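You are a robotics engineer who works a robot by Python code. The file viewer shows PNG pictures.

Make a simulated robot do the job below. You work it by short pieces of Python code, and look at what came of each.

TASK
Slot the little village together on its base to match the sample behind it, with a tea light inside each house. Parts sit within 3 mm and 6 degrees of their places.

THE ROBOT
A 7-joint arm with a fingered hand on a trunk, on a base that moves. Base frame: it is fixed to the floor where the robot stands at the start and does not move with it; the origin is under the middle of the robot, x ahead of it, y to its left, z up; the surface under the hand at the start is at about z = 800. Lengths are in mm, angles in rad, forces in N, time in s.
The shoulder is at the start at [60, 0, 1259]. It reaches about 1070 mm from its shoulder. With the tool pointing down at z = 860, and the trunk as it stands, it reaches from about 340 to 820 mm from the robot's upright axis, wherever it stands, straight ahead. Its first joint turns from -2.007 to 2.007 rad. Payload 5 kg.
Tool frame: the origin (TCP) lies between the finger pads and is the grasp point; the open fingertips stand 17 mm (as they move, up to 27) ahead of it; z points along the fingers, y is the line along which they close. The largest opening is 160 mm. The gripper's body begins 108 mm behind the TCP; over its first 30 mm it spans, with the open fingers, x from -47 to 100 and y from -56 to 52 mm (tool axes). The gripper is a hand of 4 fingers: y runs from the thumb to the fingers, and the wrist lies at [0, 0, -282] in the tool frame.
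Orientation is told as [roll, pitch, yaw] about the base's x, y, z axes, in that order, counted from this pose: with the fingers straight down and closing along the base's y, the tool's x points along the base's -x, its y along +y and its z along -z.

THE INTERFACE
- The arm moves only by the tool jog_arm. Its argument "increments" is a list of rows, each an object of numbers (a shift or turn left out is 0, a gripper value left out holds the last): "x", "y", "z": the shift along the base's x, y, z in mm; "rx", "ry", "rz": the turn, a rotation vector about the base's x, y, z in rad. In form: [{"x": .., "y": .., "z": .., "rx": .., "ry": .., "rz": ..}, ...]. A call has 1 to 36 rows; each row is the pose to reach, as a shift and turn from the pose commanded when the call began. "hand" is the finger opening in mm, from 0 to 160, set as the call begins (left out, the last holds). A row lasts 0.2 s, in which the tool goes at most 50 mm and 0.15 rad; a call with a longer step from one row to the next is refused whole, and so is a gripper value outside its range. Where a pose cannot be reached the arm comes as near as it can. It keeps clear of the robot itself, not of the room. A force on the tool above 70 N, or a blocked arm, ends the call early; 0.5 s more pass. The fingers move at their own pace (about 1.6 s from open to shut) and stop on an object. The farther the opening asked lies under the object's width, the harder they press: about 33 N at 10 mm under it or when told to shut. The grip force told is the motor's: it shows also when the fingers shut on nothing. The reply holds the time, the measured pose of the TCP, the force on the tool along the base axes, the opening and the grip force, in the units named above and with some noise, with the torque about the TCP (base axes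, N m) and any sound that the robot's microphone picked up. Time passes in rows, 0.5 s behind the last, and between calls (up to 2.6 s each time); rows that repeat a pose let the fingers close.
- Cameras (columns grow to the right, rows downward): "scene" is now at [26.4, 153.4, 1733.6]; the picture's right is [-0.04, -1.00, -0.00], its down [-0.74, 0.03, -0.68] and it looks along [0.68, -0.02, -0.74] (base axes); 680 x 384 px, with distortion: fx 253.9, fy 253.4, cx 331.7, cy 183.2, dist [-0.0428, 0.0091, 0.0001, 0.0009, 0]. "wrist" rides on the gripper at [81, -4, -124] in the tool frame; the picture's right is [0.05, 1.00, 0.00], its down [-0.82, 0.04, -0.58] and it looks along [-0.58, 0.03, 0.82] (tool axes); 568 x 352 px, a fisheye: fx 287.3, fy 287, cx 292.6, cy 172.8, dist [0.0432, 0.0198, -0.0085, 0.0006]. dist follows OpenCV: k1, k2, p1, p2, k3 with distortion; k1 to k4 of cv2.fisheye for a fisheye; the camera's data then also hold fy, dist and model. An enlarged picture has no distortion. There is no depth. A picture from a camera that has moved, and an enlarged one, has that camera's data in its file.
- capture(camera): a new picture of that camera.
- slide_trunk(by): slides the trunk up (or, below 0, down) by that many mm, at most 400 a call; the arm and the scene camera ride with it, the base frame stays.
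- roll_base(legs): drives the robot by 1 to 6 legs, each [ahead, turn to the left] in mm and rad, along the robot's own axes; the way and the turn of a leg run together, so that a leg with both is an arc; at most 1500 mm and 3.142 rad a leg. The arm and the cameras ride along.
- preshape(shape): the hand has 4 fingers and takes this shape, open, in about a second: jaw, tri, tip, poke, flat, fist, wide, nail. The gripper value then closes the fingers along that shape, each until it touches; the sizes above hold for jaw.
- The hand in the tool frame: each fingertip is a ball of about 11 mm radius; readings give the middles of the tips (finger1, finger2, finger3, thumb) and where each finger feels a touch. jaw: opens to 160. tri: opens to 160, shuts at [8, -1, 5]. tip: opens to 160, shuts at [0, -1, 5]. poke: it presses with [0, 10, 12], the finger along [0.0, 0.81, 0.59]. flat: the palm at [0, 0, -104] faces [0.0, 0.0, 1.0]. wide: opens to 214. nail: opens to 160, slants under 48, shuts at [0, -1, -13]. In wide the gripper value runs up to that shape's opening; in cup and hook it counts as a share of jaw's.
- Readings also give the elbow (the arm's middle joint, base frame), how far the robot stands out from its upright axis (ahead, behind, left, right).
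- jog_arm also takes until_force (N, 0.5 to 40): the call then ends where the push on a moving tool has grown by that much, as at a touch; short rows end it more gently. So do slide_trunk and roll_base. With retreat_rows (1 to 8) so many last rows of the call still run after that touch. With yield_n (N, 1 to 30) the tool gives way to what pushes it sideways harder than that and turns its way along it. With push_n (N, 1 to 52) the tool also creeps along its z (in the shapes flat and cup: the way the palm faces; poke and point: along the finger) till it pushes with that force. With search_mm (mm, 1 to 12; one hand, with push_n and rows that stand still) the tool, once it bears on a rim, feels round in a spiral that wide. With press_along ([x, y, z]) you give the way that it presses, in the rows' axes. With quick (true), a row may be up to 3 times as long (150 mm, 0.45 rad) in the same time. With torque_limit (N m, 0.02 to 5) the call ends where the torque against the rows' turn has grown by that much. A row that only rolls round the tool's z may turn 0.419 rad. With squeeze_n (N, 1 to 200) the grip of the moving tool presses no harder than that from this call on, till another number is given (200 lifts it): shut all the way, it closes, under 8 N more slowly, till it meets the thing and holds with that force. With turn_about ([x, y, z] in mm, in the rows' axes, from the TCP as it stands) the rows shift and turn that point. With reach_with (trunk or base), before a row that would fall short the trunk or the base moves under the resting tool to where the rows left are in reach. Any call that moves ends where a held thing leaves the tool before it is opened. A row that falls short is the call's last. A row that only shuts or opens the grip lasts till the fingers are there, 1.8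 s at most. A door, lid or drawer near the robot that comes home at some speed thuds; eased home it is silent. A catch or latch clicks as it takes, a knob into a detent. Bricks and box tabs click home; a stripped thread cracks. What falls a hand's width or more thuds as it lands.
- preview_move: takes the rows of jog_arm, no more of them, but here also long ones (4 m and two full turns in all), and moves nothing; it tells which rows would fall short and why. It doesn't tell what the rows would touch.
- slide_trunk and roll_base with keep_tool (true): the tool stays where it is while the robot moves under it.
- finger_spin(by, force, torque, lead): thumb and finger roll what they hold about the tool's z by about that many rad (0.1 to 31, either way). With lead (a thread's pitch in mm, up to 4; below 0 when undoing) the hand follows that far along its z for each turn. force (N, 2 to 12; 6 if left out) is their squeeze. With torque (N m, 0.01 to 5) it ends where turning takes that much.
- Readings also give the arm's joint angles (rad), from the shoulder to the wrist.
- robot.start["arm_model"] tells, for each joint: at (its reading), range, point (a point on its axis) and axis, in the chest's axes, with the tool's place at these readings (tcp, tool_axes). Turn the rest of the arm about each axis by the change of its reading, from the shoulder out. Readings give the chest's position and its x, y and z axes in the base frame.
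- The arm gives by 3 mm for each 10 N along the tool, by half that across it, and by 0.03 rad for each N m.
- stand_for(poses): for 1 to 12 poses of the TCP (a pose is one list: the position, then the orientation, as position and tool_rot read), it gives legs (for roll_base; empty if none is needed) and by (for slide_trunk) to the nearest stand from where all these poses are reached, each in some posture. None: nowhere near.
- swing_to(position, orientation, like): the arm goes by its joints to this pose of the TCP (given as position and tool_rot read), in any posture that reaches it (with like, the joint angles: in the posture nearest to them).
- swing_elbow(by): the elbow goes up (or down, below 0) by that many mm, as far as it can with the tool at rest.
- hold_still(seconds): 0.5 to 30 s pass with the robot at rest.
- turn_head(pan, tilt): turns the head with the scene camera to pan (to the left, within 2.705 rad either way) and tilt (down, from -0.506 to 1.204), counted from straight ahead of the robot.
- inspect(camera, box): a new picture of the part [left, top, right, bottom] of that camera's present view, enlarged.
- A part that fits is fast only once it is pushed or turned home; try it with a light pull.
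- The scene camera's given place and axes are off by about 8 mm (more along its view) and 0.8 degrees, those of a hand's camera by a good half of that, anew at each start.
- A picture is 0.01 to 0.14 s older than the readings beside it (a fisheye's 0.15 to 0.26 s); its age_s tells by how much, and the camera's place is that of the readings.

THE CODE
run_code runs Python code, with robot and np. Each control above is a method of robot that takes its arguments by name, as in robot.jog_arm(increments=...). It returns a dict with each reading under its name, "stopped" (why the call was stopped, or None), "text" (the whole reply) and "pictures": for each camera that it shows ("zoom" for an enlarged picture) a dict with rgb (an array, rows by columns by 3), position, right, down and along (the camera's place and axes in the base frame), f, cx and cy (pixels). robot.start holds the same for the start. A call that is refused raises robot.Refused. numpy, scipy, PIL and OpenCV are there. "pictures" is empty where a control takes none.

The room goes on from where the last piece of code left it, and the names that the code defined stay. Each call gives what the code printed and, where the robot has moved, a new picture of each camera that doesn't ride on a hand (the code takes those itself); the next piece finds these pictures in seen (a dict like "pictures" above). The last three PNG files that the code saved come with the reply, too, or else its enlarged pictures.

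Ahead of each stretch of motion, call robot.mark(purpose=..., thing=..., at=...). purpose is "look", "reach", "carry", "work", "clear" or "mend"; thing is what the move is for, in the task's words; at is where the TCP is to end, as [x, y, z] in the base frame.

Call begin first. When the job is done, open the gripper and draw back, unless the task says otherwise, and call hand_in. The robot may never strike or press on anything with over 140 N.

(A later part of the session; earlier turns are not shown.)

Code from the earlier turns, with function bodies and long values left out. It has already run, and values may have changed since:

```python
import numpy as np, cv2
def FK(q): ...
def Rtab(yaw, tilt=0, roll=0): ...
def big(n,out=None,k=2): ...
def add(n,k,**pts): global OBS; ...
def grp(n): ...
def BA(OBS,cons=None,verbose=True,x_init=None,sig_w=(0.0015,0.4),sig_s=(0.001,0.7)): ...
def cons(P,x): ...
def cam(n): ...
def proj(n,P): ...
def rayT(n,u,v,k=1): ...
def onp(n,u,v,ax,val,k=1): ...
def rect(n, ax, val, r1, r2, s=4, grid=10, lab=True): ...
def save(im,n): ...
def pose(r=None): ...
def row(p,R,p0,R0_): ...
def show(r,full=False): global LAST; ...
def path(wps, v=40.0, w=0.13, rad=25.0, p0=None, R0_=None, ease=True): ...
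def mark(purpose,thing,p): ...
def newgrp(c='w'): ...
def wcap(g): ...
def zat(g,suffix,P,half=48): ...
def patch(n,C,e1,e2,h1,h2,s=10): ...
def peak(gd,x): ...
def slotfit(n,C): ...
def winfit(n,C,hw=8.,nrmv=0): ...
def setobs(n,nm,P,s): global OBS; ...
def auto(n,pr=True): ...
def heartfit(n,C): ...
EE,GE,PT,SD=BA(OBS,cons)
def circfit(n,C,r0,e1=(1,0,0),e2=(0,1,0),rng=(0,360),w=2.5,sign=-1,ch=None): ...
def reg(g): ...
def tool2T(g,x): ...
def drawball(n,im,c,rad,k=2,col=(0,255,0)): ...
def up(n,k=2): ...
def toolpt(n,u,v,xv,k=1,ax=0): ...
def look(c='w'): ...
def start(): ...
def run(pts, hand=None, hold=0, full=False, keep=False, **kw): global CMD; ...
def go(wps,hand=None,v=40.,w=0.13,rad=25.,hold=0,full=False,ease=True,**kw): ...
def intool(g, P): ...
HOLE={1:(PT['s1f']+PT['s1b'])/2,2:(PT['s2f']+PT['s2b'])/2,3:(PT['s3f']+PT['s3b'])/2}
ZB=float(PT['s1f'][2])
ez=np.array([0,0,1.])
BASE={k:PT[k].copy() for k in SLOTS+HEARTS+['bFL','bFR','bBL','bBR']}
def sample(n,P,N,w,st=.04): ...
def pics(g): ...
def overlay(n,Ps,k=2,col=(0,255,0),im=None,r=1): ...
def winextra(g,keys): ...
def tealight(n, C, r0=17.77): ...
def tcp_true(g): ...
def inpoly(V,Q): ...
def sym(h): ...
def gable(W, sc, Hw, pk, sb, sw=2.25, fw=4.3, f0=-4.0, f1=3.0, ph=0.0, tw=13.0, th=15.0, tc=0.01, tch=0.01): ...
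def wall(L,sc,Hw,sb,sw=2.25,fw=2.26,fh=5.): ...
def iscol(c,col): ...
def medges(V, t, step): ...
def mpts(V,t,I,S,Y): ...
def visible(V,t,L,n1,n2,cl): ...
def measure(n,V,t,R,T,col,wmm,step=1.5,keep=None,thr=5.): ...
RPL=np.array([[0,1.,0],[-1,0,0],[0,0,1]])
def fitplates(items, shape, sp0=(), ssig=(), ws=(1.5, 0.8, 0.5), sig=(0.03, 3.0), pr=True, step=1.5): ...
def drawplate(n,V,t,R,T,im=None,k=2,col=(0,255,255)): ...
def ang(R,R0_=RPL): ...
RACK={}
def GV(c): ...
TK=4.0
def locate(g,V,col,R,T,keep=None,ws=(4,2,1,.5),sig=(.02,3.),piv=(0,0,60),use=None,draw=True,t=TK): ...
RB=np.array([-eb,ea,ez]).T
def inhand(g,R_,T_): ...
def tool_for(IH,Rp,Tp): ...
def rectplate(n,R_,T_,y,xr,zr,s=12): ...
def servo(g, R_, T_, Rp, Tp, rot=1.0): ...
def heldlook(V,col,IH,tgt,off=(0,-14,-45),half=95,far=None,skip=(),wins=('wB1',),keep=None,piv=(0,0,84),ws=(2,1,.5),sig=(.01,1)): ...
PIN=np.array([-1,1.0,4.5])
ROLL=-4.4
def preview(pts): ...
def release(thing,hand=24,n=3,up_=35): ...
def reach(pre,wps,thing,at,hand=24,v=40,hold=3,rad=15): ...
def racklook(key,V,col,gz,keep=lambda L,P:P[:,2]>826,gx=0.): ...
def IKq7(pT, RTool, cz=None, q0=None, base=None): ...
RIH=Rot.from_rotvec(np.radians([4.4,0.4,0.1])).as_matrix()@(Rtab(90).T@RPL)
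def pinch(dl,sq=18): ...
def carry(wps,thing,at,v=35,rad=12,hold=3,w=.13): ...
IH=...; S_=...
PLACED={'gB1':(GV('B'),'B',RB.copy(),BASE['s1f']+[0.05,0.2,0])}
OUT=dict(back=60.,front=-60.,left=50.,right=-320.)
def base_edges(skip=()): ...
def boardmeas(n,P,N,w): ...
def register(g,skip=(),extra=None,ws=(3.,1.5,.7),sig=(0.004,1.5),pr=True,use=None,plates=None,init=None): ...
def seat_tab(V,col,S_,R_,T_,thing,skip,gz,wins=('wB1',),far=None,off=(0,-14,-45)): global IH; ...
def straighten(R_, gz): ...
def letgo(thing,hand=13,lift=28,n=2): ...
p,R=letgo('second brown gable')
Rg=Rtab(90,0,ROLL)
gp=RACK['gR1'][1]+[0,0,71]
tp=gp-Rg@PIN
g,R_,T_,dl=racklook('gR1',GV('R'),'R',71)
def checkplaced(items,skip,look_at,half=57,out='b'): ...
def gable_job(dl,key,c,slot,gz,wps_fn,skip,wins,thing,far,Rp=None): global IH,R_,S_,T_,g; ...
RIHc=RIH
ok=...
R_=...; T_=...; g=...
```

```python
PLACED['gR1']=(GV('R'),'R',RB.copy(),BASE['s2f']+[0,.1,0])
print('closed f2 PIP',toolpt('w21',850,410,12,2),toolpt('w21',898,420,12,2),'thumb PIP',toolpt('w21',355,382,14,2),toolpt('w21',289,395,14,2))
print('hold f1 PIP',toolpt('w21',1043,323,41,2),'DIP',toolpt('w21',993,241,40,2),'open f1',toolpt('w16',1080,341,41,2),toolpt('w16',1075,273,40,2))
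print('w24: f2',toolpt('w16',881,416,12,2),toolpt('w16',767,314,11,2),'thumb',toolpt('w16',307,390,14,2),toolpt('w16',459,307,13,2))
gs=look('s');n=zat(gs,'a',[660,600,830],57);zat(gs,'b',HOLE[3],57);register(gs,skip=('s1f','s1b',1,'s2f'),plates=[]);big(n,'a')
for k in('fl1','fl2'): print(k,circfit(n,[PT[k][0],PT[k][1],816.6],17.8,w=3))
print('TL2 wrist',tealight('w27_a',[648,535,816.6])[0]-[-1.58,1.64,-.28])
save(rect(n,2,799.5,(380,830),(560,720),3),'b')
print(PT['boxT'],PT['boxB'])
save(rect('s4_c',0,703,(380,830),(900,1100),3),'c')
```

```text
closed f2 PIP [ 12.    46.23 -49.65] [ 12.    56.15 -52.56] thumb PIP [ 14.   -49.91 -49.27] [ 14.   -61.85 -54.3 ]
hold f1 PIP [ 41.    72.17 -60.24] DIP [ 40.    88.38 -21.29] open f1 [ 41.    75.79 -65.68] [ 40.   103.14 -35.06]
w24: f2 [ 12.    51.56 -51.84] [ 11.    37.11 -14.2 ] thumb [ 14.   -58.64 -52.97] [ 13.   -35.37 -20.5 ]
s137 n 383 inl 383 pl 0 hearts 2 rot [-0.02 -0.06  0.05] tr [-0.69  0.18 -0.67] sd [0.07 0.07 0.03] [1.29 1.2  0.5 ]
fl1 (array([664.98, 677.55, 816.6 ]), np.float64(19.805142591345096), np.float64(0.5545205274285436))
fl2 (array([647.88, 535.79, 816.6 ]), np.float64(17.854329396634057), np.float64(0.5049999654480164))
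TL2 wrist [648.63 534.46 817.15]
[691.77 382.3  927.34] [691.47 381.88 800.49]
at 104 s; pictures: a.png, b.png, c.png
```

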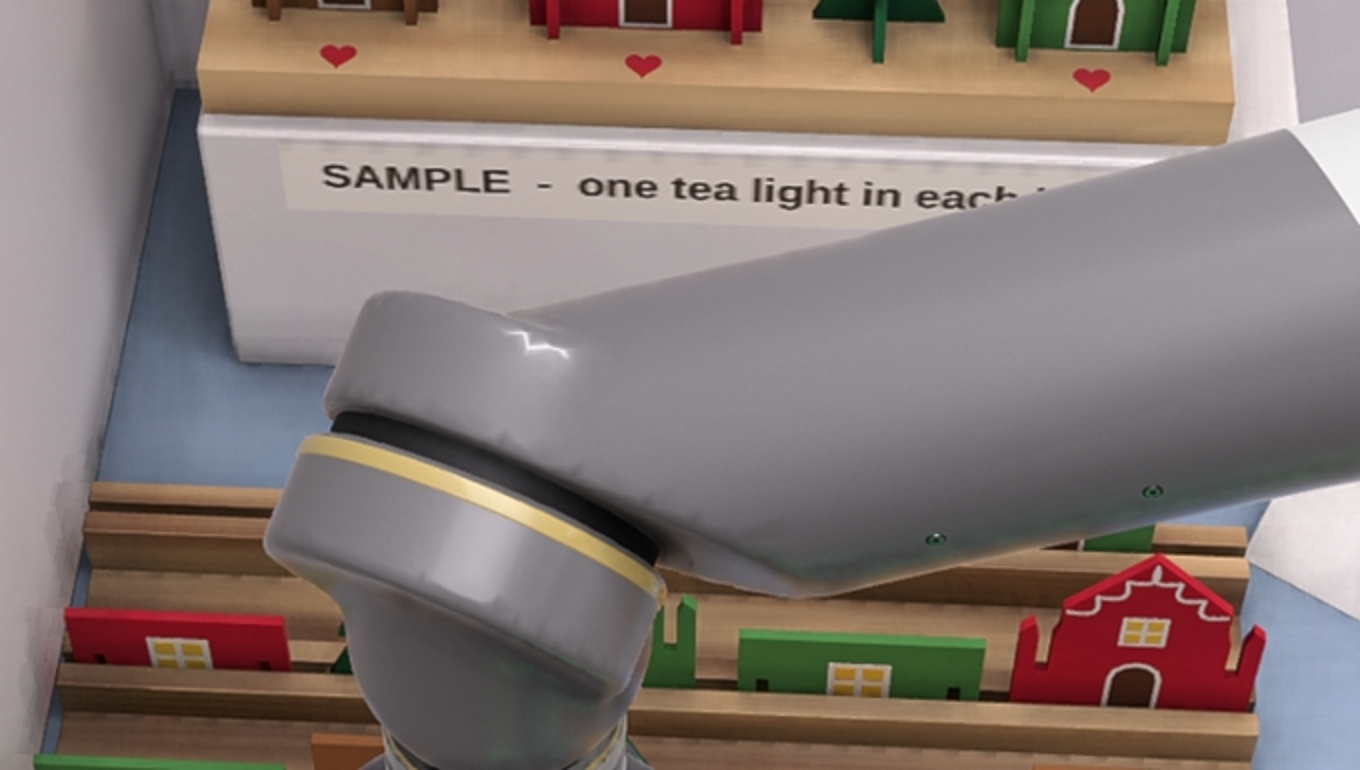

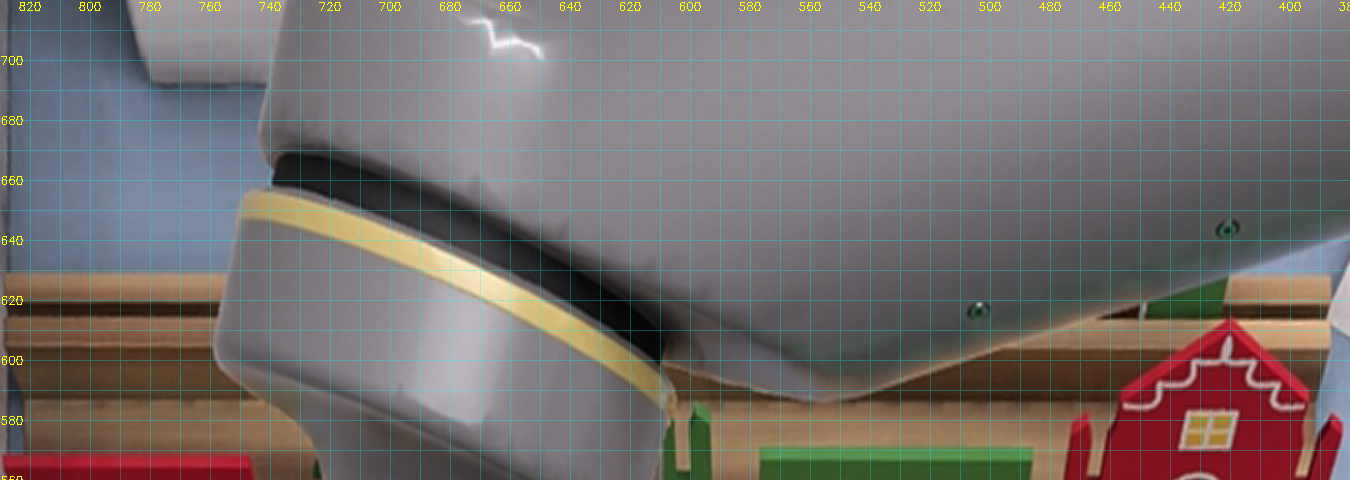

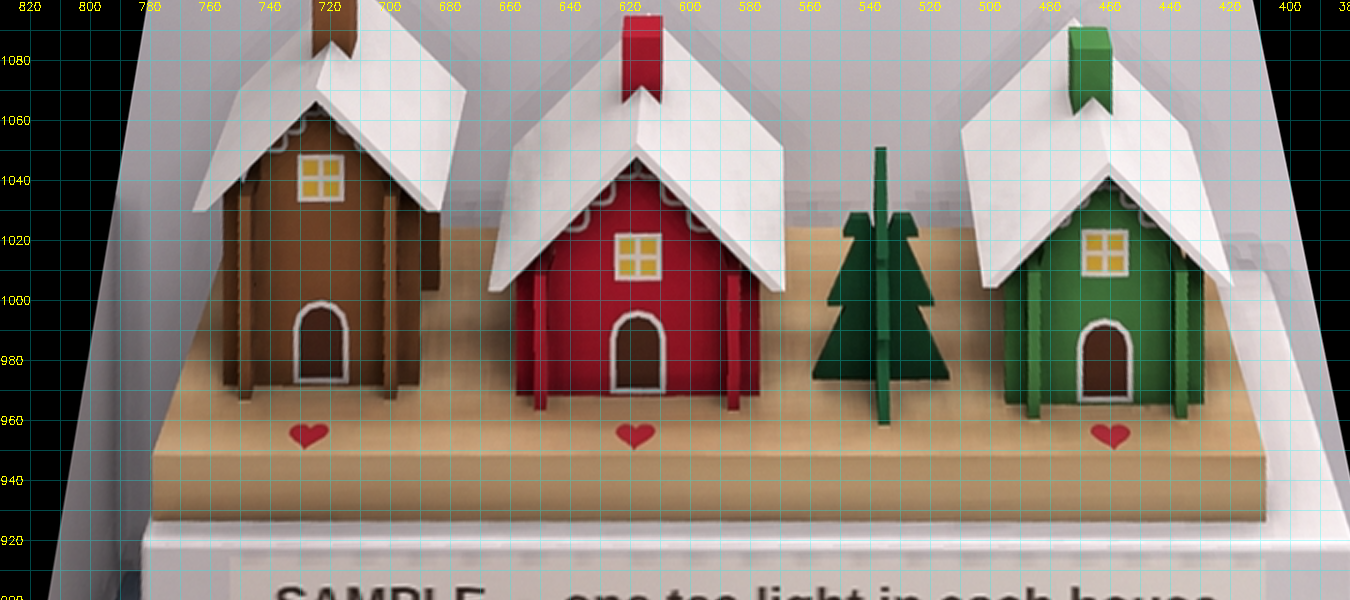

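```python
WP={'B':(34,25,70,35),'R':(39,30,46,23),'G':(43,34,50,25)}
WK={'wB1':(683.6,466.4,['s3_b','s4_b','s0_d','s0_e']),'wB2':(444,465.8,['s3_b','s4_b2','s0_e']),'wR1':(776,531.4,['s3_b','s4_b','s0_d']),'wR2':(537,466,['s3_b','s4_b','s4_b2','s0_e']),'wG1':(771,466.6,['s3_b','s4_b','s0_d']),'wG2':(533.7,531,['s3_b','s4_b','s4_b2','s0_e'])}
for c in 'BRG':
    L_,sc,Hw,sb=WP[c];sh=lambda s:(wall(s[0],s[1],Hw,s[2],s[3]),4.)
    ks=['w'+c+'1','w'+c+'2'];its=[dict(pics=WK[k][2],R=RPL.copy(),T=np.array([WK[k][1],WK[k][0],801.5]),col=c,keep=lambda L,P:P[:,2]>820) for k in ks]
    sp,ps_=fitplates(its,sh,[L_,sc,sb,2.3],[1,1,2,.3],sig=(.01,3))
    for k,q in zip(ks,ps_): RACK[k]=q;print(k,q[1],ang(q[0]))
def WV(c): L_,sc,Hw,sb=WP[c];return wall(L_-.03,sc,Hw,sb,2.3,2.31)
def treeA(s): return sym([(11.8,-14),(13,-12.8),(13,0),(s[0],0),(s[1],s[2]),(s[3],s[2]),(s[4],s[5]),(s[6],s[5]),(s[7],s[8]),(s[9],s[8]),(2.3,s[10]),(2.3,s[11])])
def treeB(s): return sym([(2.3,s[7]),(2.3,0),(s[0],0),(s[1],s[2]),(s[3],s[2]),(s[4],s[5]),(s[6],s[5]),(0,s[8])])
sA,q=fitplates([dict(pics=['s3_b','s4_b','s0_d','s0_e'],R=RPL.copy(),T=np.array([531.3,698.8,817.2]),col='G',keep=lambda L,P:P[:,2]>820,sig=[.005,.005,.005,2,2,.05])],lambda s:(treeA(s),4.),[24.5,13.5,25.5,18.5,9.5,49,13,10.5,55.5,4.3,50,28],[2]*12);RACK['tA']=q[0];print(q[0][1])
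sB,q=fitplates([dict(pics=['s3_b','s4_b','s4_b2','s0_d','s0_e'],R=RPL.copy(),T=np.array([466.2,613.5,801.7]),col='G',keep=lambda L,P:P[:,2]>818,sig=[.005,.005,.005,2,2,.05])],lambda s:(treeB(s),4.),[24.5,13.5,25.5,18.5,9.5,49.5,13,28.5,80],[2]*9);RACK['tB']=q[0];print(q[0][1])
im=drawplate('s4_b',treeA(sA),4,*RACK['tA']);drawplate('s4_b',treeB(sB),4,*RACK['tB'],im=im)
for k in WK: drawplate('s4_b',WV(k[1]),4,*RACK[k],im=im)
save(im,'a')
def shapeof(k): return treeA(sA) if k=='tA' else treeB(sB) if k=='tB' else GV(k[1]) if k[0]=='g' else WV(k[1])
def platepts(V,R_,T_,st=2.5):
    X,Z=np.meshgrid(np.arange(-44,44.1,st),np.arange(-14,105,st));Q=np.c_[X.ravel(),Z.ravel()];Q=Q[inpoly(V,Q)]
    Eo=np.vstack([V[i]+np.linspace(0,1,max(2,int(np.linalg.norm(V[(i+1)%len(V)]-V[i])/2)))[:,None]*(V[(i+1)%len(V)]-V[i]) for i in range(len(V))]);Q=np.vstack([Q,Eo])
    return np.vstack([np.c_[Q[:,0],Q[:,0]*0+y,Q[:,1]] for y in(-2,2)])@R_.T+T_
def cyl(c,z0):
    th=np.linspace(0,2*np.pi,30);return np.vstack([np.c_[c[0]+r_*np.cos(th),c[1]+r_*np.sin(th),th*0+z0+h] for r_,h in((18,4),(18,11),(18,17),(10,17),(4.5,23),(1,35))])
def roofpts(r1,r2,hw,ch):
    r1,r2=np.array(r1),np.array(r2);u=(r2-r1)/np.linalg.norm(r2-r1);v=np.cross(ez,u);o=[]
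    for s in np.linspace(0,1,30):
        for y in np.linspace(-hw,hw,35): o.append(r1+s*(r2-r1)+y*v-abs(y)*ez)
    c=(r1+r2)/2
    for x in(-6.5,0,6.5):
        for y in(-6.5,0,6.5):
            for z in np.arange(0,ch+1,3): o.append(c+x*u+y*v+z*ez)
    return np.array(o)
OTHER={'TL1':cyl(PT['fl1'],799.8),'TL2':cyl(PT['fl2'],799.8),'TL3':cyl(HOLE[1],817.5),'roofG':roofpts(PT['gRF'],PT['gRB'],42,18),'roofR':roofpts(PT['rR1'],PT['rR2'],50,18),'roofB':roofpts(PT['bR1'],PT['bR2'],42,18)}
BOXES={'table':([250,-500,700],[860,830,799.8]),'wall':([-500,826.5,0],[1000,900,2500]),'backwall':([849,-500,0],[950,900,2500]),'box':([691.5,382,790],[850,781,927.5]),'sbase':([703,408,900],[825,779,949]),'shouses':([717,412,940],[810,775,1085]),
 'base':([281,422,790],[402,793,ZB]),'frame':([269,411,790],[414,805,813]),'rail1':([455,393,790],[477,825,816]),'rail2':([520,393,790],[542,825,819]),'rail3':([585,393,790],[607,825,825]),'board':([615,-200,790],[850,215,1010])}
def handcaps(w,mode):
    # mode: 'open' (tip shape, spare fingers out), 'hold' (tip shape, holding), 'jaw'
    k=[0,24,60];f=lambda v:float(np.interp(w,k,v))
    F=np.array([[0,f([10.5,22,40]),5.8],[0,f([28.5,36,47]),f([-12.5,-14,-18])],[0,f([46,51.5,60]),f([-50,-52,-57])],[0,36,-104]])
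    Th=np.array([[0,f([-10.5,-24,-43]),4],[0,f([-22.7,-35,-48]),f([-16,-20,-21])],[0,f([-50,-58.5,-69]),f([-50,-53,-58])],[0,-40,-108]])
    C=[]
    def chain(P,rs):
        for i in range(3):
            for s in np.linspace(0,1,7): C.append(np.r_[P[i]*(1-s)+P[i+1]*s,rs[i]*(1-s)+rs[i+1]*s])
    chain(F,[11.5,11.5,12.5,13.5]);chain(Th,[13,13,14.5,15.5])
    for x in(-30,30):
        S=F.copy() if mode=='jaw' else np.array([[0,126,-12.5],[0,104,-34],[0,76,-65],[0,36,-104]]) if mode=='open' else np.array([[0,94.5,6.5],[0,88.4,-21],[0,72,-60],[0,36,-104]])
        S=S.astype(float);S[:,0]=x;chain(S,[11.5,12,13,13.5])
    for x in(-28,0,28):
        for y in(-33,0,30):
            for z in(-127,-145): C.append([x,y,z,22.5])
    for x in(55,68): C.append([x,-4,-130,9])
    for x in(80,88):
        for y in(-12,4): C.append([x,y,-122,15])
    for z in np.arange(-170,-330,-20): C.append([0,0,z,42 if z>-240 else 58])
    return np.array(C,float)
GONE={'gB1','gB2','gR1'}
def world():
    W={k:platepts(shapeof(k),*RACK[k]) for k in RACK if k not in GONE}
    W.update({'P'+k:platepts(v[0],v[2],v[3]) for k,v in PLACED.items()});W.update(OTHER);return W
from scipy.spatial import cKDTree
def clear(poses,w=0,mode='open',ign=(),held=None,top=4,W=None,pr=True):
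    W=W or world();C=handcaps(w,mode);best={}
    Q=np.vstack([C[:,:3]@R.T+p for p,R in poses]);rad=np.tile(C[:,3],len(poses));idx=np.tile(np.arange(len(C)),len(poses));pi=np.repeat(np.arange(len(poses)),len(C))
    if held is not None:
        Q=np.vstack([Q]+[held@R.T+p for p,R in poses]);rad=np.r_[rad,np.zeros(len(held)*len(poses))];idx=np.r_[idx,-np.ones(len(held)*len(poses),int)];pi=np.r_[pi,np.repeat(np.arange(len(poses)),len(held))]
    for k,P in W.items():
        if k in ign: continue
        dd=cKDTree(P).query(Q,distance_upper_bound=90)[0]-rad;i=np.argmin(dd);best[k]=(dd[i],i)
    for k,(lo,hi) in BOXES.items():
        if k in ign: continue
        dv=np.maximum(np.array(lo)-Q,Q-np.array(hi));dd=np.linalg.norm(np.maximum(dv,0),axis=1)+np.minimum(dv.max(1),0)-rad;i=np.argmin(dd);best[k]=(dd[i],i)
    o=sorted(best.items(),key=lambda kv:kv[1][0])[:top]
    if pr: print('  clr',[(k,round(float(v[0]),1),'held' if idx[v[1]]<0 else C[idx[v[1]],:3].round().astype(int).tolist(),int(pi[v[1]])) for k,v in o])
    return o[0][1][0]
for key,c,opts in (('TL2',PT['fl2'],[(8,6),(12,6),(12,9),(16,9),(5,10)]),('TL1',PT['fl1'],[(12,18),(8,18),(15,15),(10,22),(15,20),(5,22)])):
    for yw,tl in opts:
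        R=Rtab(yw,tl,-2);p=np.array([c[0],c[1],814.5])-R@[-.5,-1,4.8];print(key,yw,tl)
        clear([(p+[0,0,z],R) for z in(0,15,30,60)],50,'open',ign=(key,'table'));clear([(p,R)],33,'hold',ign=(key,))
```

```text
n 1573 inl 1514 shape [33.98 25.01 35.47  2.22] sd [0.02 0.02 0.15 0.02]
wB1 [466.49 683.76 802.52] [-0.01 -0.13 -0.14]
wB2 [465.53 444.08 802.35] [-0.    0.14 -0.15]
n 1125 inl 1115 shape [38.88 29.97 23.38  2.23] sd [0.02 0.05 0.16 0.05]
wR1 [531.76 776.36 802.79] [-0.08 -0.51 -0.23]
wR2 [465.89 536.84 802.53] [-0.15  0.06 -0.27]
n 1291 inl 1266 shape [42.93 33.98 25.52  2.26] sd [0.02 0.04 0.14 0.04]
wG1 [466.87 771.74 802.78] [ 0.11 -0.44 -0.09]
wG2 [531.   533.61 802.7 ] [-0.17 -0.35 -0.28]
n 636 inl 596 shape [24.03 11.79 25.9  18.62  7.69 49.96 13.12 10.31 56.14  4.47 50.   28.08] sd [0.14 0.11 0.15 0.07 0.12 0.17 0.08 0.12 0.15 0.13 0.42 0.19]
[531.48 699.56 817.2 ]
n 702 inl 677 shape [24.15 11.75 26.58 18.55  7.76 50.43 13.09 29.16 80.47] sd [0.51 0.16 0.14 0.06 0.09 0.13 0.05 0.19 0.16]
[466.22 613.89 801.7 ]
TL2 8 6
  clr [('rail3', -3.6, [30, 126, -12], 0), ('TL1', 5.5, [-30, 126, -12], 0), ('box', 9.0, [-28, -33, -127], 0), ('sbase', 13.5, [-28, -33, -127], 0)]
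  clr [('rail3', -14.5, [30, 92, -3], 0), ('table', 1.5, [0, -29, 4], 0), ('box', 9.0, [-28, -33, -127], 0), ('sbase', 13.5, [-28, -33, -127], 0)]
TL2 12 6
  clr [('rail3', -3.6, [30, 126, -12], 0), ('box', 7.2, [-28, -33, -127], 0), ('sbase', 11.2, [-28, -33, -127], 0), ('TL1', 11.3, [-30, 126, -12], 0)]
  clr [('rail3', -19.9, [30, 94, 6], 0), ('table', 1.5, [0, -29, 4], 0), ('box', 7.2, [-28, -33, -127], 0), ('sbase', 11.2, [-28, -33, -127], 0)]
TL2 12 9
  clr [('rail3', -5.3, [30, 126, -12], 0), ('TL1', 12.8, [-30, 126, -12], 0), ('box', 12.9, [-28, -33, -127], 0), ('sbase', 18.0, [-28, -33, -127], 0)]
  clr [('rail3', -20.3, [30, 93, 2], 0), ('table', 0.0, [30, 94, 6], 0), ('box', 12.9, [-28, -33, -127], 0), ('TL1', 16.1, [-30, 94, 6], 0)]
TL2 16 9
  clr [('rail3', -4.3, [30, 126, -12], 0), ('box', 11.0, [-28, -33, -127], 0), ('sbase', 15.6, [-28, -33, -127], 0), ('TL1', 16.3, [-30, 126, -12], 0)]
  clr [('rail3', -19.3, [30, 94, 6], 0), ('table', 0.0, [30, 94, 6], 0), ('box', 11.0, [-28, -33, -127], 0), ('sbase', 15.6, [-28, -33, -127], 0)]
TL2 5 10
  clr [('rail3', -5.9, [30, 126, -12], 0), ('TL1', 4.8, [-30, 126, -12], 0), ('box', 17.5, [-30, 126, -12], 0), ('sbase', 24.6, [-28, -33, -127], 0)]
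  clr [('rail3', -11.0, [30, 91, -7], 0), ('table', -0.5, [30, 94, 6], 0), ('box', 11.4, [-30, 94, 6], 0), ('TL1', 16.7, [-30, 94, 6], 0)]
TL1 12 18
  clr [('rail3', -10.8, [30, 126, -12], 0), ('box', 4.2, [0, -38, 4], 0), ('gG2', 5.9, [88, -12, -122], 0), ('wall', 8.8, [-30, 126, -12], 0)]
  clr [('rail3', -5.4, [30, 89, -16], 0), ('table', -4.7, [30, 94, 6], 0), ('gG2', 5.9, [88, -12, -122], 0), ('box', 5.9, [-30, 94, 6], 0)]
TL1 8 18
  clr [('rail3', -4.4, [30, 126, -12], 0), ('box', 6.7, [0, -38, 4], 0), ('gG2', 8.2, [88, -12, -122], 0), ('wall', 8.7, [-30, 126, -12], 0)]
  clr [('table', -4.7, [30, 94, 6], 0), ('box', -1.0, [-30, 94, 6], 0), ('rail3', -0.1, [30, 89, -16], 0), ('gG2', 8.2, [88, -12, -122], 0)]
TL1 15 15
  clr [('rail3', -8.9, [30, 126, -12], 0), ('box', 2.4, [0, -38, 4], 0), ('wall', 8.9, [-30, 126, -12], 0), ('sbase', 11.0, [-28, -33, -127], 0)]
  clr [('rail3', -8.7, [30, 90, -12], 0), ('table', -3.1, [30, 94, 6], 0), ('box', 4.8, [0, -29, 4], 0), ('sbase', 11.0, [-28, -33, -127], 0)]
TL1 10 22
  clr [('rail3', -9.5, [30, 122, -16], 0), ('gG2', -2.5, [88, -12, -122], 0), ('box', 5.4, [0, -38, 4], 0), ('wall', 9.1, [-30, 126, -12], 0)]
  clr [('table', -6.7, [30, 94, 6], 0), ('rail3', -4.3, [30, 89, -16], 0), ('gG2', -2.5, [88, -12, -122], 0), ('box', 3.3, [-30, 94, 6], 0)]
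TL1 15 20
  clr [('rail3', -12.0, [30, 126, -12], 0), ('gG2', 1.5, [88, -12, -122], 0), ('box', 2.3, [0, -38, 4], 0), ('wall', 9.5, [-30, 126, -12], 0)]
  clr [('rail3', -9.7, [30, 89, -16], 0), ('table', -5.7, [30, 94, 6], 0), ('gG2', 1.5, [88, -12, -122], 0), ('box', 4.7, [0, -29, 4], 0)]
TL1 5 22
  clr [('rail3', 0.1, [30, 119, -20], 0), ('gG2', 2.5, [88, -12, -122], 0), ('box', 8.6, [0, -38, 4], 0), ('wall', 9.3, [-30, 126, -12], 0)]
  clr [('table', -6.7, [30, 94, 6], 0), ('box', -5.3, [-30, 94, 6], 0), ('rail3', 2.2, [30, 88, -21], 0), ('gG2', 2.5, [88, -12, -122], 0)]
at 104 s; pictures: a.png
```

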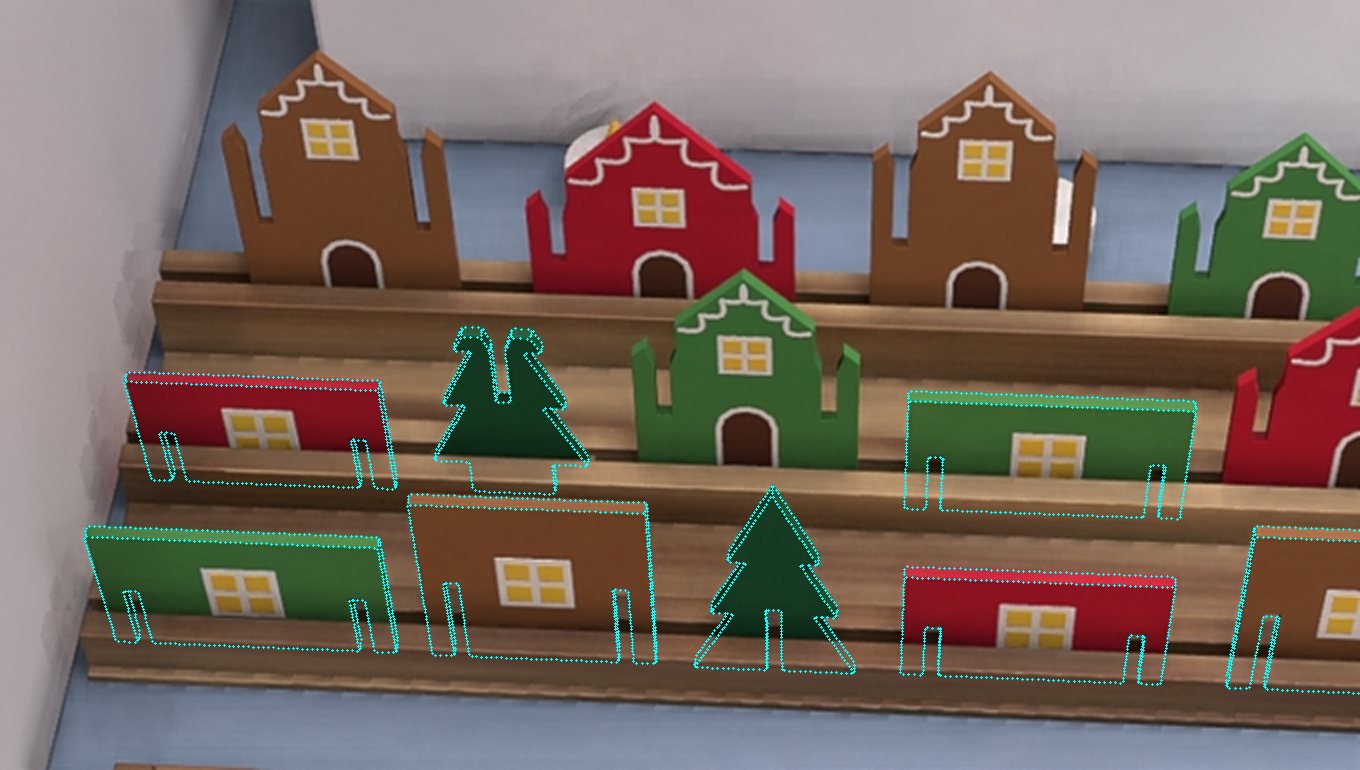

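```python
sh=np.array([-1.97,2.89,-.07])
for u in(447,462,556,600,677): print(u,[(onp('w31_a',u,300,2,z,2)-sh)[0].round(1) for z in(800,822,825.5)])
print('rail end',[(onp('w16_a',u,v,2,824,2)-[-.46,1.66,0]).round(1) for u,v in((458,822),(517,822),(608,825))],(onp('w16_a',462,800,2,803,2)).round(1))
print('back rail far edge, scene',[onp('s137_a',200,487,2,z,2).round(1) for z in(822,824,826)],onp('s137_a',290,362,2,799.8,2))
print('TL1 wrist',circfit('w31_a',PT['fl1']*[1,1,0]+[0,0,817]+sh,17.8,rng=(100,260),w=3)[0]-sh)
W=world()
for key,c in (('TL2',[648.6,534.6]),('TL1',[667,678.2])):
    res=[]
    for yw in range(-2,13,1):
        for tl in (range(2,12,1) if key=='TL2' else range(11,21,1)):
            R=Rtab(yw,tl,-2.5);p=np.array([c[0],c[1],814.7])-R@[-.5,-1,4.8]
            a=clear([(p+[0,0,z],R) for z in(0,15,35)],48,'open',ign=(key,'table'),W=W,pr=False);b=clear([(p+[0,0,4],R)],33,'hold',ign=(key,),W=W,pr=False)
            res.append((min(a,b+6),a,b,yw,tl))
    res.sort(reverse=True);print(key,np.array(res[:5]))
    _,_,_,yw,tl=res[0];R=Rtab(yw,tl,-2.5);p=np.array([c[0],c[1],814.7])-R@[-.5,-1,4.8]
    clear([(p+[0,0,z],R) for z in(0,15,30,60)],48,'open',ign=(key,'table'),top=5);clear([(p,R)],33,'hold',ign=(key,))
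```

```text
447 [np.float64(610.7), np.float64(611.3), np.float64(611.3)]
462 [np.float64(608.6), np.float64(609.3), np.float64(609.5)]
556 [np.float64(595.3), np.float64(597.2), np.float64(597.5)]
600 [np.float64(589.1), np.float64(591.5), np.float64(591.9)]
677 [np.float64(578.1), np.float64(581.5), np.float64(582.0)]
rail end [array([607.9, 822.3, 824. ]), array([598.8, 822. , 824. ]), array([584.6, 822.1, 824. ])] [606.8 832.5 803. ]
back rail far edge, scene [array([610.4, 781.3, 822. ]), array([608.9, 780.8, 824. ]), array([607.3, 780.4, 826. ])] [692.86 759.24 799.8 ]
TL1 wrist [667.37 677.49 817.  ]
TL2 [[ 3.13  3.13 -0.81  0.    3.  ]
 [ 2.71  2.71 -0.71  0.    2.  ]
 [ 2.6   2.6  -0.9   0.    4.  ]
 [ 2.54  2.54 -2.35  1.    2.  ]
 [ 2.29  2.29 -0.03 -1.    7.  ]]
  clr [('box', 3.1, [-30, 126, -12], 0), ('rail3', 3.3, [30, 126, -12], 0), ('TL1', 8.1, [-30, 126, -12], 0), ('sbase', 11.3, [-28, -33, -127], 0), ('shouses', 24.2, [0, 0, -250], 0)]
  clr [('rail3', -1.1, [30, 92, -3], 0), ('table', 1.5, [0, -29, 4], 0), ('box', 2.1, [-30, 94, 6], 0), ('sbase', 11.3, [-28, -33, -127], 0)]
TL1 [[ 1.11  1.2  -4.89  6.   14.  ]
 [ 0.95  1.67 -5.05  6.   13.  ]
 [ 0.81  0.81 -3.64  7.   11.  ]
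 [ 0.79  2.16 -5.21  6.   12.  ]
 [ 0.76  0.76 -4.72  6.   15.  ]]
  clr [('rail3', 1.2, [30, 126, -12], 0), ('box', 5.3, [-30, 104, -34], 0), ('wall', 9.0, [-30, 126, -12], 0), ('sbase', 14.4, [-28, -33, -127], 0), ('gG2', 18.6, [88, -12, -122], 0)]
  clr [('box', -4.9, [-30, 94, 6], 0), ('table', -1.6, [30, 94, 6], 0), ('rail3', 4.5, [30, 90, -12], 0), ('sbase', 14.4, [-28, -33, -127], 0)]
at 104 s; pictures: none, as the robot has not moved
```

```python
BOXES['rail3']=([582,393,790],[609.3,823,824]);BOXES['box']=([692,382,790],[850,781,927.5])
TLP=np.array([-1.2,-.8,4.8])   # pinch point on a tea light, tool frame
for yw in(-200,-190,-180,-170,-160,-150):
    R=Rtab(yw,5,-2.5);p=HOLE[2]+[0,0,15]-R@TLP;print(yw,end='');clear([(p+[0,0,z],R) for z in(0,20,40,70)],33,'hold',ign=('base','frame'),top=2);clear([(p+[0,0,z],R) for z in(2,20,40,70)],46,'open',ign=('base','frame'),top=2)
TL2=np.array([648.6,534.5,817.]);Rg=Rtab(-1,5,-2.5);tp=TL2+[0,0,-2.6]-Rg@TLP
p,R=start()
wps=[(p+[0,0,32],R),([350,610,965],Rtab(75,1,-4)),([560,545,975],Rtab(10,4,-2.5)),([640,535,925],Rg),(tp+[-3,0,38],Rg)]
pts=path(wps,40,.13,15,p,R);clear(pts[2:],48,'open');print(preview(pts),len(pts))
```

```text
-200  clr [('PgB2', 4.2, [0, -61, -54], 0), ('PgR1', 5.7, [0, 44, -28], 0)]
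  clr [('PgB2', 1.3, [0, -65, -56], 0), ('PgR1', 4.8, [0, 45, -23], 0)]
-190  clr [('PgB2', 1.6, [0, -61, -54], 0), ('PgR1', 12.9, [0, 39, -15], 0)]
  clr [('PgB2', -1.4, [0, -65, -56], 0), ('PgR1', 12.0, [0, 33, 6], 0)]
-180  clr [('PgB2', 6.8, [0, -61, -54], 0), ('PgR1', 16.1, [0, -29, 4], 2)]
  clr [('PgB2', 5.2, [0, -65, -56], 0), ('PgR1', 16.1, [0, -36, 4], 0)]
-170  clr [('PgB1', 7.7, [0, -61, -54], 0), ('PgR1', 10.9, [0, -42, -26], 0)]
  clr [('PgB1', 5.7, [0, -65, -56], 0), ('PgR1', 10.0, [0, -36, 4], 0)]
-160  clr [('PgB1', 2.1, [0, -61, -54], 0), ('PgR1', 3.0, [0, -46, -32], 0)]
  clr [('PgB1', -0.9, [0, -65, -56], 0), ('PgR1', 2.4, [0, -47, -27], 0)]
-150  clr [('PgR1', -4.8, [0, -46, -32], 0), ('PgB1', 4.3, [0, -61, -54], 0)]
  clr [('PgR1', -5.7, [0, -47, -27], 0), ('PgB1', 1.6, [0, -65, -56], 0)]
  clr [('box', 6.0, [-30, 126, -12], 14), ('sbase', 18.4, [-30, 126, -12], 13), ('TL2', 26.1, [0, -37, 4], 14), ('gG1', 27.3, [0, -66, -56], 14)]
True 17
at 104 s; pictures: scene
```

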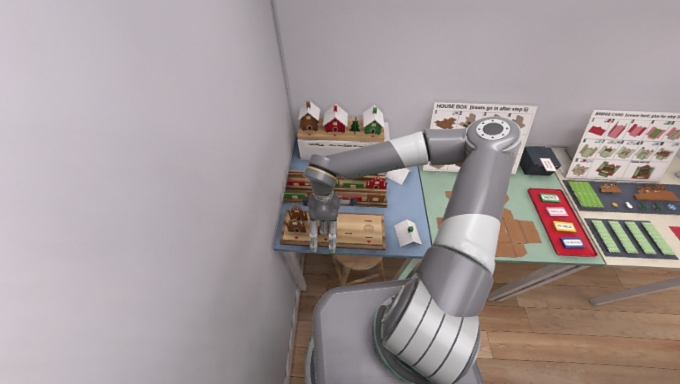

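```python
p,R=letgo('red gable',hand=48,n=2)
CMD=None;p,R=start()
wps=[(p+[0,0,32],R),([350,610,965],Rtab(75,1,-4)),([560,545,975],Rtab(10,4,-2.5)),([632,535,925],Rg),(tp+[-9,0,38],Rg)]
r=reach(None,wps,'second tea light',tp,hand=48)
g=look();save(up(g),'w');n=zat(g,'a',TL2,70);c,e=tealight(n,TL2);pt,Rt=tcp_true(g);print(g,c,e,pt,(c-pt)@Rt)
n=zat(g,'b',[650,640,830],80);big(n,'a')
checkplaced([('gR1',GV('R'),'R',RB,BASE['s2f'])],('s1f','s1b',1,'s2f'),HOLE[2]+[0,30,40],40)
```

```text
t 106.2 p [309.35 634.38 895.9 ] yaw 90.4 zax [-4.3   0.37] F [ 0.07 -0.07 -0.2 ] w 48.1 gf 0.0 stop None
   ['mean force: [-0.15, -0.04, 0.34]', "joints allow a turn about the tool's z of: [3.491, -1.047]"]
t 110.2 p [640.18 533.46 857.6 ] yaw -0.9 zax [4.79 2.26] F [-0.5   0.21  0.4 ] w 48.7 gf 0.0 stop None
   ['mean force: [0.13, 0.02, -0.12]', "joints allow a turn about the tool's z of: [3.84, -1.745]"]
   tips [[29.3, 123.6, -15.5], [-0.8, 34.4, 5.4], [-30.3, 125.3, -15.0], [-1.1, -37.2, 4.2]] q [0.663, 1.606, 1.302, 1.285, -1.974, 1.44, -1.176] elbow [ 321.95  284.25 1239.4 ] chestz 1264.0
w38 [649.13 533.36 816.  ] 0.045344399759677856 [639.67 533.94 856.25] [-6.02 -2.07 40.86]
n 283 inl 269 shape [] sd (array([0.05, 0.06, 0.06]), array([0.04, 0.09, 0.21]))
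gR1 [-0.06 -0.07 -0.23] [-0.07 -0.04  0.15]
at 110 s; pictures: scene, w.png, a.png, b.png
```

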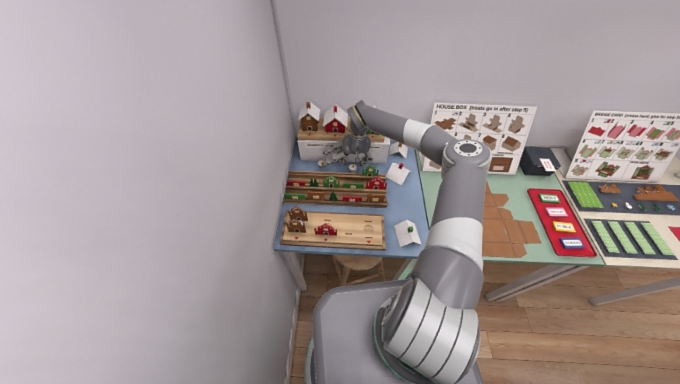

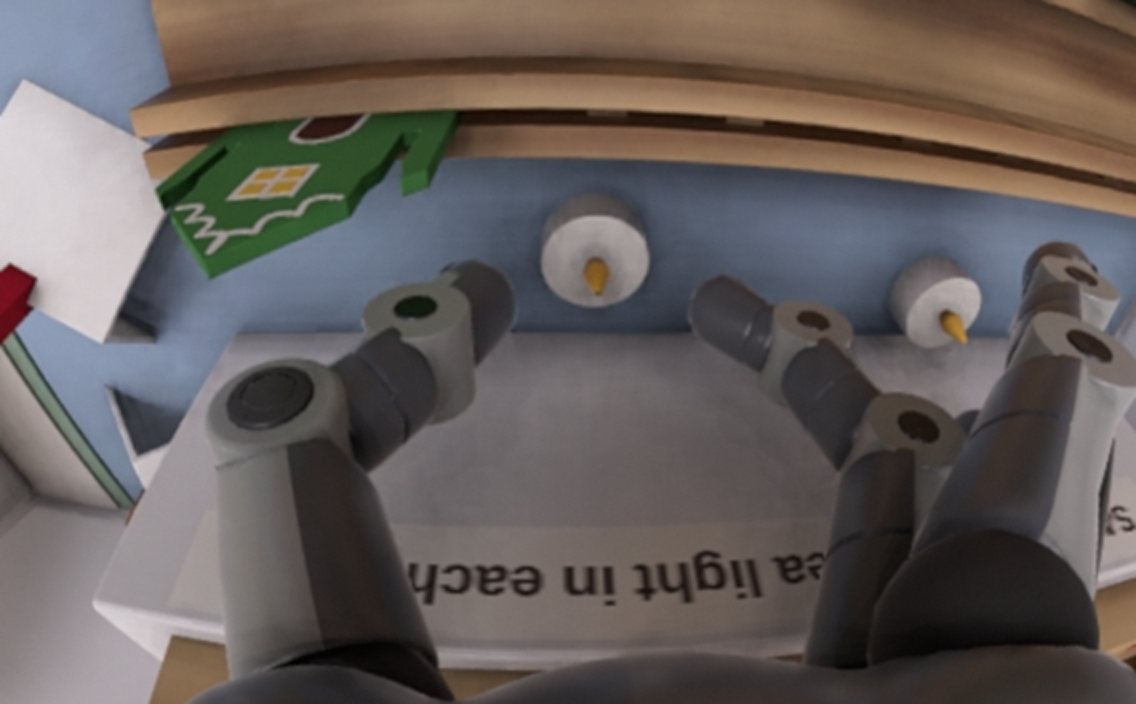

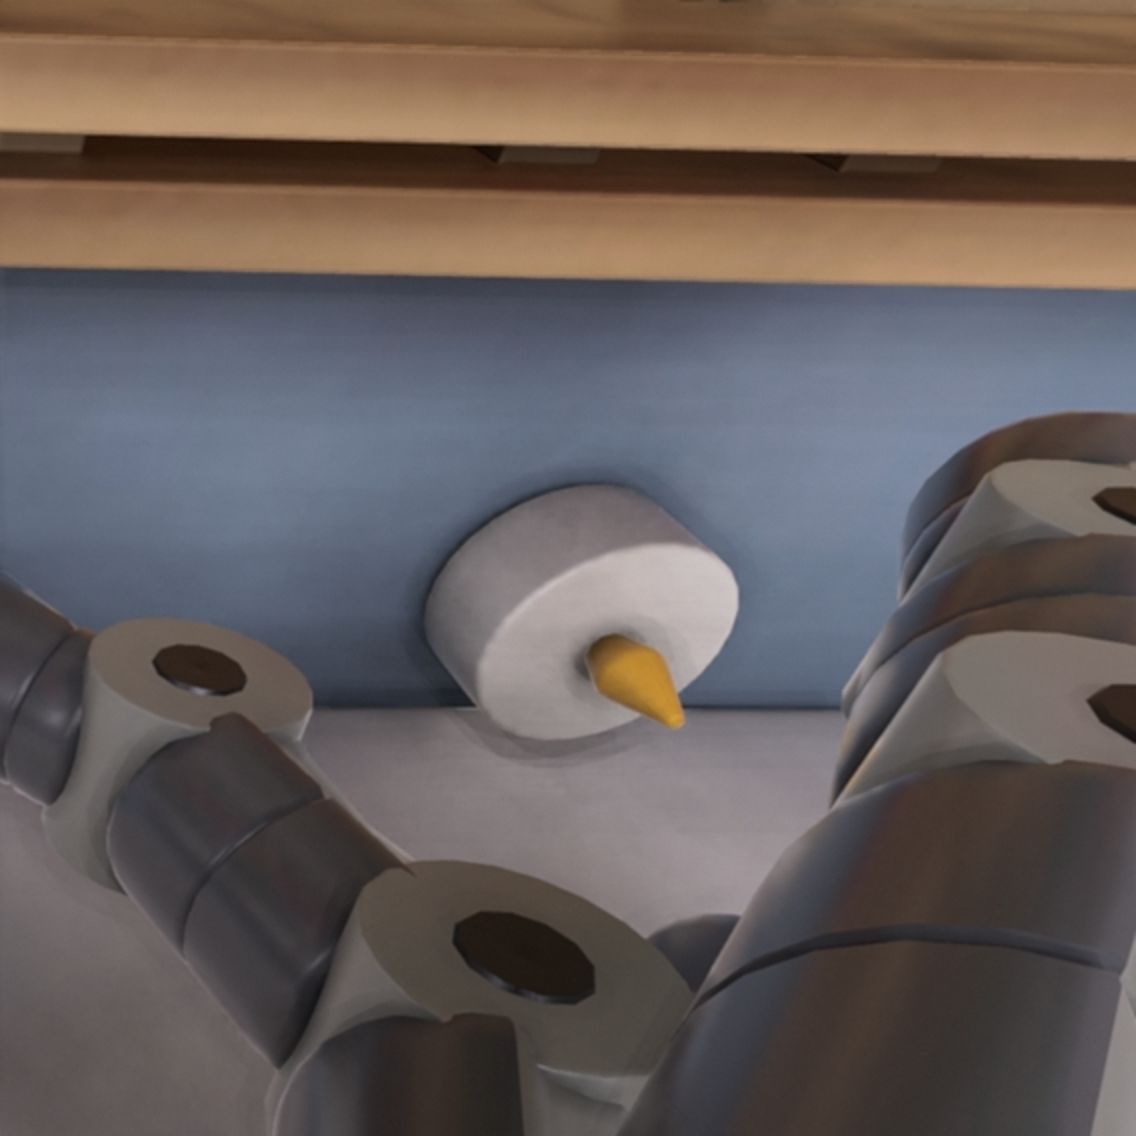

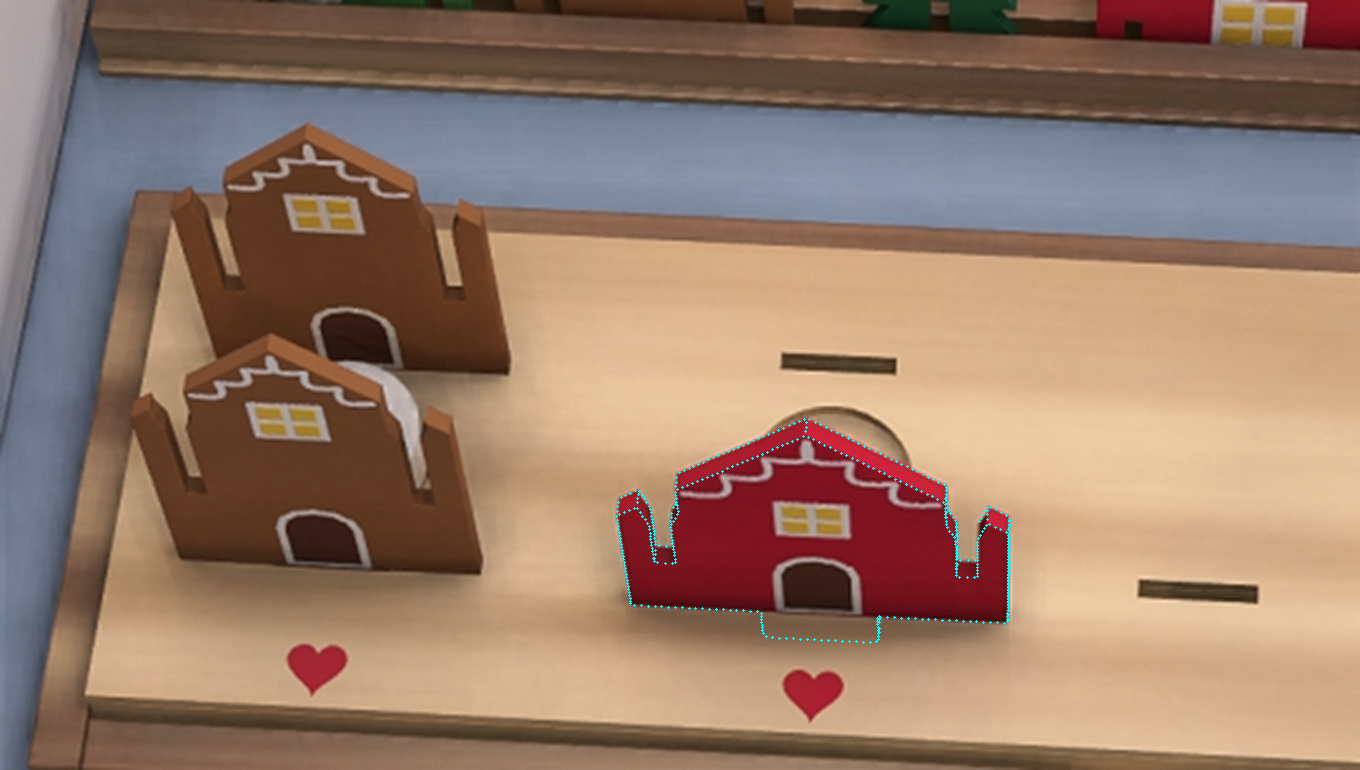

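```python
TLT=np.array([-2.4,-.7,2.2])
Rg=Rtab(-1,5,-1.3);p,R=start();q=p+(c-Rg@TLT-pt);print(q)
clear([(q+[0,0,z],Rg) for z in(0,10,20)],48,'open',ign=('TL2',))
r=go([(q+[0,0,22],Rg),(q+[0,0,4],Rg),(q+[0,0,-3],Rg)],v=4,rad=2,until_force=3,full=True)
g=look();n=zat(g,'a',TL2,90);c,e=tealight(n,c);pt,Rt=tcp_true(g);print(g,c,e,pt,(c-pt)@Rt);big(n,'a')
gs=look('s');n=zat(gs,'a',[650,590,830],45);big(n,'b')
```

```text
[647.07 533.58 819.34]
  clr [('rail3', 0.4, [30, 126, -12], 0), ('table', 1.7, [0, -37, 4], 0), ('box', 2.7, [-30, 126, -12], 0), ('TL1', 9.4, [-30, 126, -12], 0)]
t 113.2 p [644.9  534.99 820.4 ] yaw -0.9 zax [4.77 1.18] F [ 0.36 -0.35  2.7 ] w 48.0 gf 0.1 stop stopped in row 12: the force on the tool changed by as much as was asked; the commanded pose now lies on the row's line, as far along as the tool got
   ['touch: [-, -, -, [8.2, -40.2, 18.2]]', "joints allow a turn about the tool's z of: [3.491, -1.745]", "stopped in row 12: the force on the tool changed by as much as was asked; the commanded pose now lies on the row's line, as far along as the tool got"]
   tips [[29.3, 123.6, -15.5], [-0.8, 34.4, 5.4], [-30.3, 125.3, -15.0], [-0.8, -36.1, 4.2]] q [0.62, 1.649, 1.269, 1.215, -1.984, 1.401, -1.176] elbow [ 324.49  301.38 1219.6 ] chestz 1261.0
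w40 [648.96 532.58 815.98] 0.03833730860214324 [645.34 534.46 818.31] [-3.44 -1.88  2.59]
at 113 s; pictures: scene, a.png, b.png
```

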